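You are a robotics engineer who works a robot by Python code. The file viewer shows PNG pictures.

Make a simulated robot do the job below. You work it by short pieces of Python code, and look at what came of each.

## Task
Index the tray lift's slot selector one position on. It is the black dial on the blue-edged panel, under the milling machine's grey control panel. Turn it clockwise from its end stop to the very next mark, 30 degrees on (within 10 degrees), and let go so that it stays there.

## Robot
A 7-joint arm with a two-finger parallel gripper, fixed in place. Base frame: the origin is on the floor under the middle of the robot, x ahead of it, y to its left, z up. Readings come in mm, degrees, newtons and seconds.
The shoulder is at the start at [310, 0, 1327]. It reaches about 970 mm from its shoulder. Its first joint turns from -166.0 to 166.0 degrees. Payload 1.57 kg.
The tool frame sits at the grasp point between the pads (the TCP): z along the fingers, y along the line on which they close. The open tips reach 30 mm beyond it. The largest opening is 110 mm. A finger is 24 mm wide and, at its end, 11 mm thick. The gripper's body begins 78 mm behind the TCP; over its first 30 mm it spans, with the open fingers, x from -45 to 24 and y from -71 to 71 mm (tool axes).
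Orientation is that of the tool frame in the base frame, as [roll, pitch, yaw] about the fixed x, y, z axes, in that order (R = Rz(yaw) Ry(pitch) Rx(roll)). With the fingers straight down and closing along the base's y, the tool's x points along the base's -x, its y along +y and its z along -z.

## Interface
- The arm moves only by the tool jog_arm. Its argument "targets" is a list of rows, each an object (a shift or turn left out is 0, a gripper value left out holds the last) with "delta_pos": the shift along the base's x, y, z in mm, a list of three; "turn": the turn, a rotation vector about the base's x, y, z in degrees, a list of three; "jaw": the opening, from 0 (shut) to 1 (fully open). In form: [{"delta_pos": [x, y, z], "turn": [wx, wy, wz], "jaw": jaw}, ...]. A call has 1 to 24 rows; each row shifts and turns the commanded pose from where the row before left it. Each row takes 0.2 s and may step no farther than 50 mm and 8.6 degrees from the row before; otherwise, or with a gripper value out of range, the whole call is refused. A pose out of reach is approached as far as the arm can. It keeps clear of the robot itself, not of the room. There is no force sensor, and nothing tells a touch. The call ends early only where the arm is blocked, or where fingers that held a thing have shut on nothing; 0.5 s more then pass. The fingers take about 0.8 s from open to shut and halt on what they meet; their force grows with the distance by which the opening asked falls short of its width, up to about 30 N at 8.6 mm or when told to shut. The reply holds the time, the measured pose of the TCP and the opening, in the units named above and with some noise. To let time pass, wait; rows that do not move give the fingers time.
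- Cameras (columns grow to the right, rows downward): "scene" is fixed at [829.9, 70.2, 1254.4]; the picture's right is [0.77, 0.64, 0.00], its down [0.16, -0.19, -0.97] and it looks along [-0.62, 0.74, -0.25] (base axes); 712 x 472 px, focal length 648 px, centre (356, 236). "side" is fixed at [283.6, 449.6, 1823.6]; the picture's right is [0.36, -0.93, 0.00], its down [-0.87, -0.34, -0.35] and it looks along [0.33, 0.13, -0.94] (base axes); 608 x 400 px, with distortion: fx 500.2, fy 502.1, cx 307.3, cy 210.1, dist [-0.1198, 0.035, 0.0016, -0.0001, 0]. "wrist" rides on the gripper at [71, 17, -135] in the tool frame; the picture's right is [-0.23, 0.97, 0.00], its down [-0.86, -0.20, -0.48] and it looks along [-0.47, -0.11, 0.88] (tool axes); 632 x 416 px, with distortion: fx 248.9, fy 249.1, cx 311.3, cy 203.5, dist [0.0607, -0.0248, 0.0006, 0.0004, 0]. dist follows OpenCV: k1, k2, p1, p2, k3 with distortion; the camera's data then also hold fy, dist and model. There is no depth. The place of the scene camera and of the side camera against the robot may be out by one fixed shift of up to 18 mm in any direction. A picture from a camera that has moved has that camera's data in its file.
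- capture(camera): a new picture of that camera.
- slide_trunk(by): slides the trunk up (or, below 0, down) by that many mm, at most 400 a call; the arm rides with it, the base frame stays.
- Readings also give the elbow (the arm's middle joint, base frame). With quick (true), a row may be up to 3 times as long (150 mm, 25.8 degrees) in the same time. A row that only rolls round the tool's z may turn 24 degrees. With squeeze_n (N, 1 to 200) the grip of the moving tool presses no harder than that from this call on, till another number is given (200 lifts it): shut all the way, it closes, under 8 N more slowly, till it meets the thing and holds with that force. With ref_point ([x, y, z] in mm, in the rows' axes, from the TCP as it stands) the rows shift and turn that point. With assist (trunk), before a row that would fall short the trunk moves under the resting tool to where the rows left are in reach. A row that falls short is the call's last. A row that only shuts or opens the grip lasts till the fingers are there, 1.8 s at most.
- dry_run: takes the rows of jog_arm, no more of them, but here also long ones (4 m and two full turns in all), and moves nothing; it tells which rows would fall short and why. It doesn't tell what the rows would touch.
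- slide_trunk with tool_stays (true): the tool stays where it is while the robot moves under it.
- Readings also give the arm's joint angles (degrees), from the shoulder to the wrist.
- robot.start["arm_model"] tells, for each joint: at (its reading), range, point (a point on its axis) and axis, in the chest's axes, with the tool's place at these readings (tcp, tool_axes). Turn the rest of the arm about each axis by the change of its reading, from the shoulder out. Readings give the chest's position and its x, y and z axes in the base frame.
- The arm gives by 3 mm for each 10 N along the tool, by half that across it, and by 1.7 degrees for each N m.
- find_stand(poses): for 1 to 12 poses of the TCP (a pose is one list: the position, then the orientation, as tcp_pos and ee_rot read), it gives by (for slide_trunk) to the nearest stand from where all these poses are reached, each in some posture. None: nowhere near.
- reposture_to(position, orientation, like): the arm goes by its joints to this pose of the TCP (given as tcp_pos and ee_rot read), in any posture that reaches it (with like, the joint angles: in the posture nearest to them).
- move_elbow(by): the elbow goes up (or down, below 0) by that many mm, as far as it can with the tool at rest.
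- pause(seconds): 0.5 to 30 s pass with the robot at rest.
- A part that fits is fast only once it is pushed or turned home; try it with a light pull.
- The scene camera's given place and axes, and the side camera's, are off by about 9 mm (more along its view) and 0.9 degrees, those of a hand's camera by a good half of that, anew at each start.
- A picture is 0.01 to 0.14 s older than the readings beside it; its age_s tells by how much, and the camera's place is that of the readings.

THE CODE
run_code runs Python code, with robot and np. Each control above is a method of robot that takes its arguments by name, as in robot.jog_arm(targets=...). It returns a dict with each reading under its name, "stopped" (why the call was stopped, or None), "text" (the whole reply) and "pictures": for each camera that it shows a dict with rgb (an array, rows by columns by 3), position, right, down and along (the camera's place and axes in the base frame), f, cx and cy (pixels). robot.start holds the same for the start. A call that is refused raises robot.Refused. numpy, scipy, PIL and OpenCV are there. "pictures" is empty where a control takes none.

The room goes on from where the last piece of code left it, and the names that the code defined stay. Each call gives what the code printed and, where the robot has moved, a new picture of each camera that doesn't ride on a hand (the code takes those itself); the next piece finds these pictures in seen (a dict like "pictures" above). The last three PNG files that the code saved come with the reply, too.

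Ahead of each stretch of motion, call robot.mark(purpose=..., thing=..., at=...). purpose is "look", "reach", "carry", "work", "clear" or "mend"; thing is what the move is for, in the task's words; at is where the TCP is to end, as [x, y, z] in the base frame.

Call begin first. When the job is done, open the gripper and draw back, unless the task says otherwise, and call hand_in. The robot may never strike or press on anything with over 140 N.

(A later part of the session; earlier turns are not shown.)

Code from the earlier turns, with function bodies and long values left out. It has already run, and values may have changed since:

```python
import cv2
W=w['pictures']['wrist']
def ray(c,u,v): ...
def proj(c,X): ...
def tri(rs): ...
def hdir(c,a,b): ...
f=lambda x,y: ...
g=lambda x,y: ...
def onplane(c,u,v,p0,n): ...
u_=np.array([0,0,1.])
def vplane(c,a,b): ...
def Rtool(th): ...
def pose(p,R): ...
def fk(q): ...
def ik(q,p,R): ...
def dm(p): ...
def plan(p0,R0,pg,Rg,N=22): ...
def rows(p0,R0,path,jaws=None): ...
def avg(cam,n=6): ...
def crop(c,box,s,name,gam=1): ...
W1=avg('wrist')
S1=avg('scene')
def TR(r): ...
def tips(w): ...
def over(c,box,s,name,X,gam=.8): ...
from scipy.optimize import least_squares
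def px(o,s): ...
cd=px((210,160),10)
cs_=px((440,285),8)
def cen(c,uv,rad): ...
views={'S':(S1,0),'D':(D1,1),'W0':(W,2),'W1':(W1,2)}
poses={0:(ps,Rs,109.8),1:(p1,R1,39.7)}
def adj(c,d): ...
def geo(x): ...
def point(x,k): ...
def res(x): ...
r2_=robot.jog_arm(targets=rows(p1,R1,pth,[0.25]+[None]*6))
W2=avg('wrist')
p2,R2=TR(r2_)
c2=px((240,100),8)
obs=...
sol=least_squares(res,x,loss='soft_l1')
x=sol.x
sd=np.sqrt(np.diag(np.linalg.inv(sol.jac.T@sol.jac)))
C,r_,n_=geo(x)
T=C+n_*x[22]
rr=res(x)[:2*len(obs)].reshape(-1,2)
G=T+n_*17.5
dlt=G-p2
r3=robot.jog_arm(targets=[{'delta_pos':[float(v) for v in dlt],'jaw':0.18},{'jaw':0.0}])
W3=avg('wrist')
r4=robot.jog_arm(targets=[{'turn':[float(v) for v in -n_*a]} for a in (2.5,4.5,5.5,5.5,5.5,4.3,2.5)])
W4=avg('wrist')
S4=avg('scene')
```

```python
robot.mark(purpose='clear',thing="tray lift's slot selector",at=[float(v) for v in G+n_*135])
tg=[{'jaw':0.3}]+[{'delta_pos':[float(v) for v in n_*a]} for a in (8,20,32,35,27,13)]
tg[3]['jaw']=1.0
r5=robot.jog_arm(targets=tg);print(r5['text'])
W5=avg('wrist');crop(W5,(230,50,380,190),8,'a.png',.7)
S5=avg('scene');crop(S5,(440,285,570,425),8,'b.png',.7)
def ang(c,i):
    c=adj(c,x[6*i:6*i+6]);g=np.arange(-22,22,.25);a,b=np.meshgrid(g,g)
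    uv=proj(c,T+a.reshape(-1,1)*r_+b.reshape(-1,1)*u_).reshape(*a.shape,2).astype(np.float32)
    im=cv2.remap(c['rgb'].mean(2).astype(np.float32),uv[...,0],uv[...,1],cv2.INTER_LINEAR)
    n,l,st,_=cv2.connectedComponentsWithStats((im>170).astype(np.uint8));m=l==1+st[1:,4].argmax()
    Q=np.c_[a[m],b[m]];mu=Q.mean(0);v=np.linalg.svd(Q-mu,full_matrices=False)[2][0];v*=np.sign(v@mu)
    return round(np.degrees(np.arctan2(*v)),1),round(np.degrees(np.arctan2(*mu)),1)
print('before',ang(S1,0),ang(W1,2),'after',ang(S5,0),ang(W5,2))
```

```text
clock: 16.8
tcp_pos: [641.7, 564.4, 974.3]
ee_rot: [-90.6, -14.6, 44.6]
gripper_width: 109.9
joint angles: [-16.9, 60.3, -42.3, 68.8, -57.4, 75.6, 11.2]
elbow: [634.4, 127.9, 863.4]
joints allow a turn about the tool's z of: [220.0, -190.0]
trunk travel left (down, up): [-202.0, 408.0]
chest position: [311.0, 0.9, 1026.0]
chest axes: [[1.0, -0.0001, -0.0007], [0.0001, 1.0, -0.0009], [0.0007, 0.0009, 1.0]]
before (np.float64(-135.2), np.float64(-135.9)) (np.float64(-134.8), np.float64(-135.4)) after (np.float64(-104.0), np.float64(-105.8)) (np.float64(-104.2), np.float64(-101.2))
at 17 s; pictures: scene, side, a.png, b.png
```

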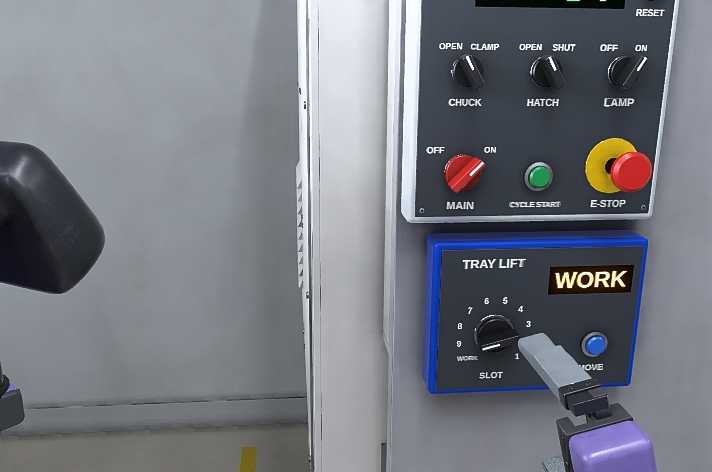

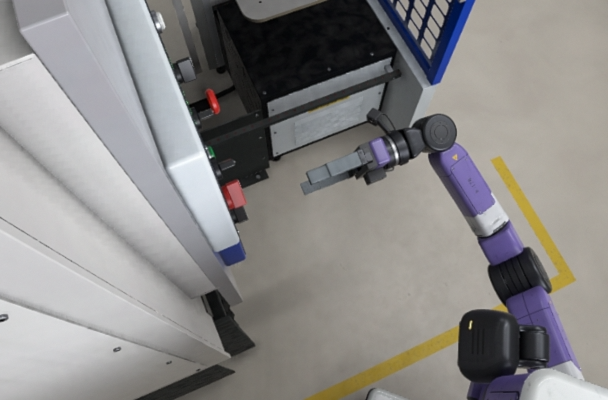

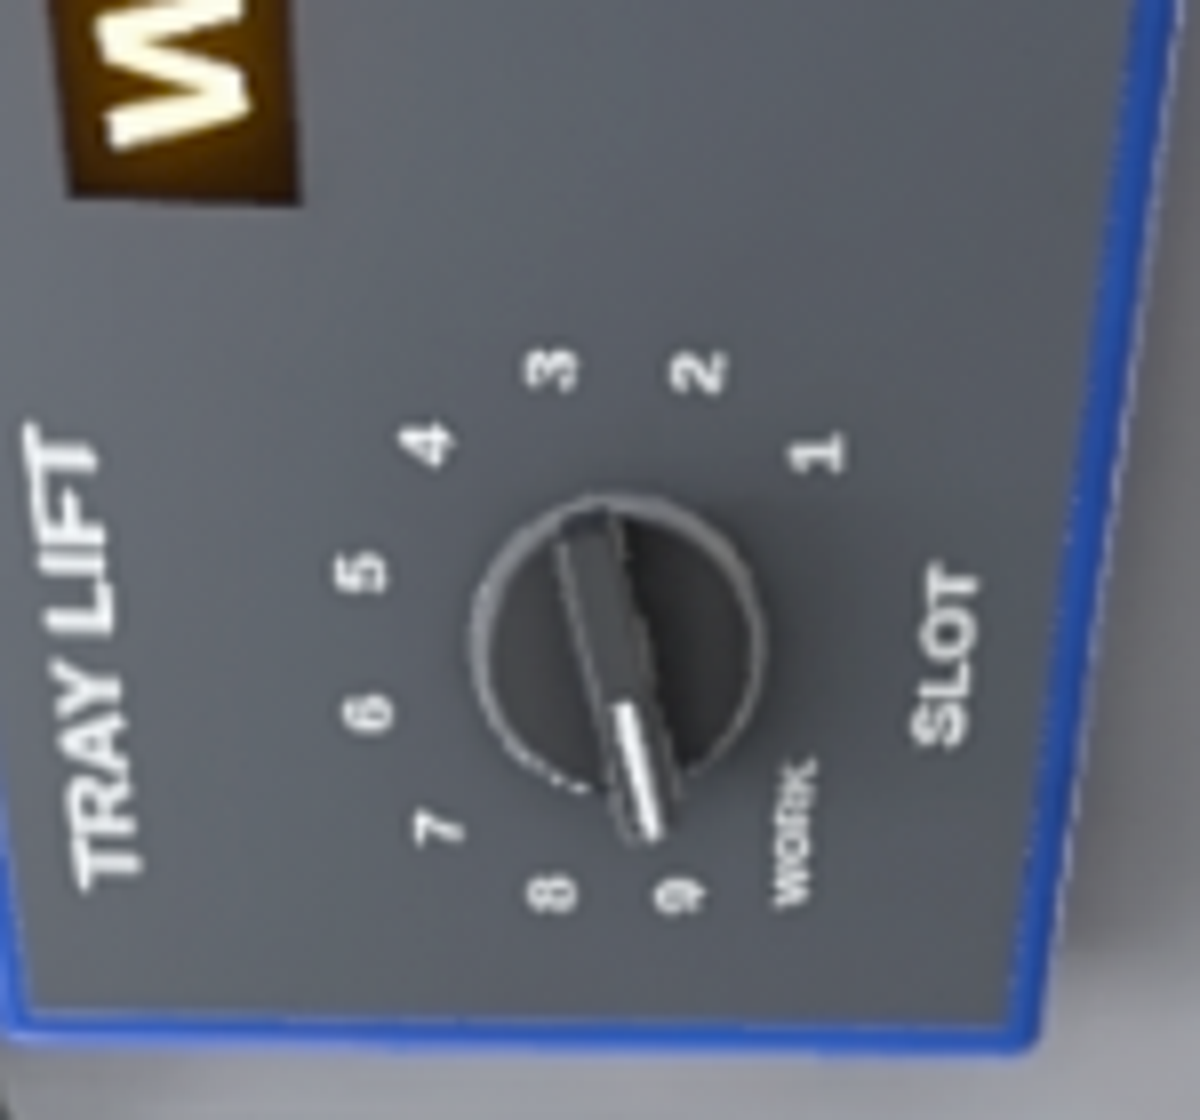

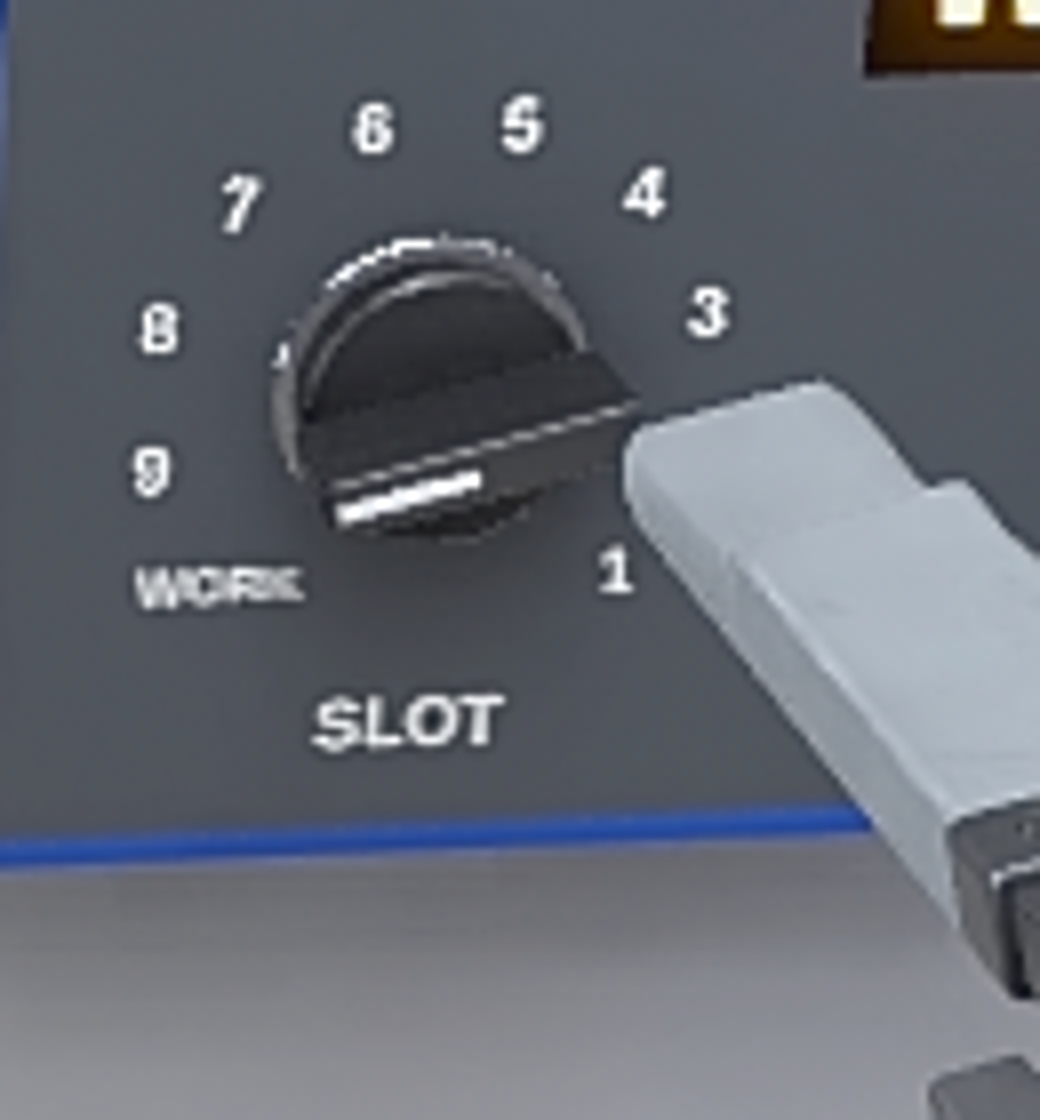

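Request:
hand_in()

```text
Handed in.
```

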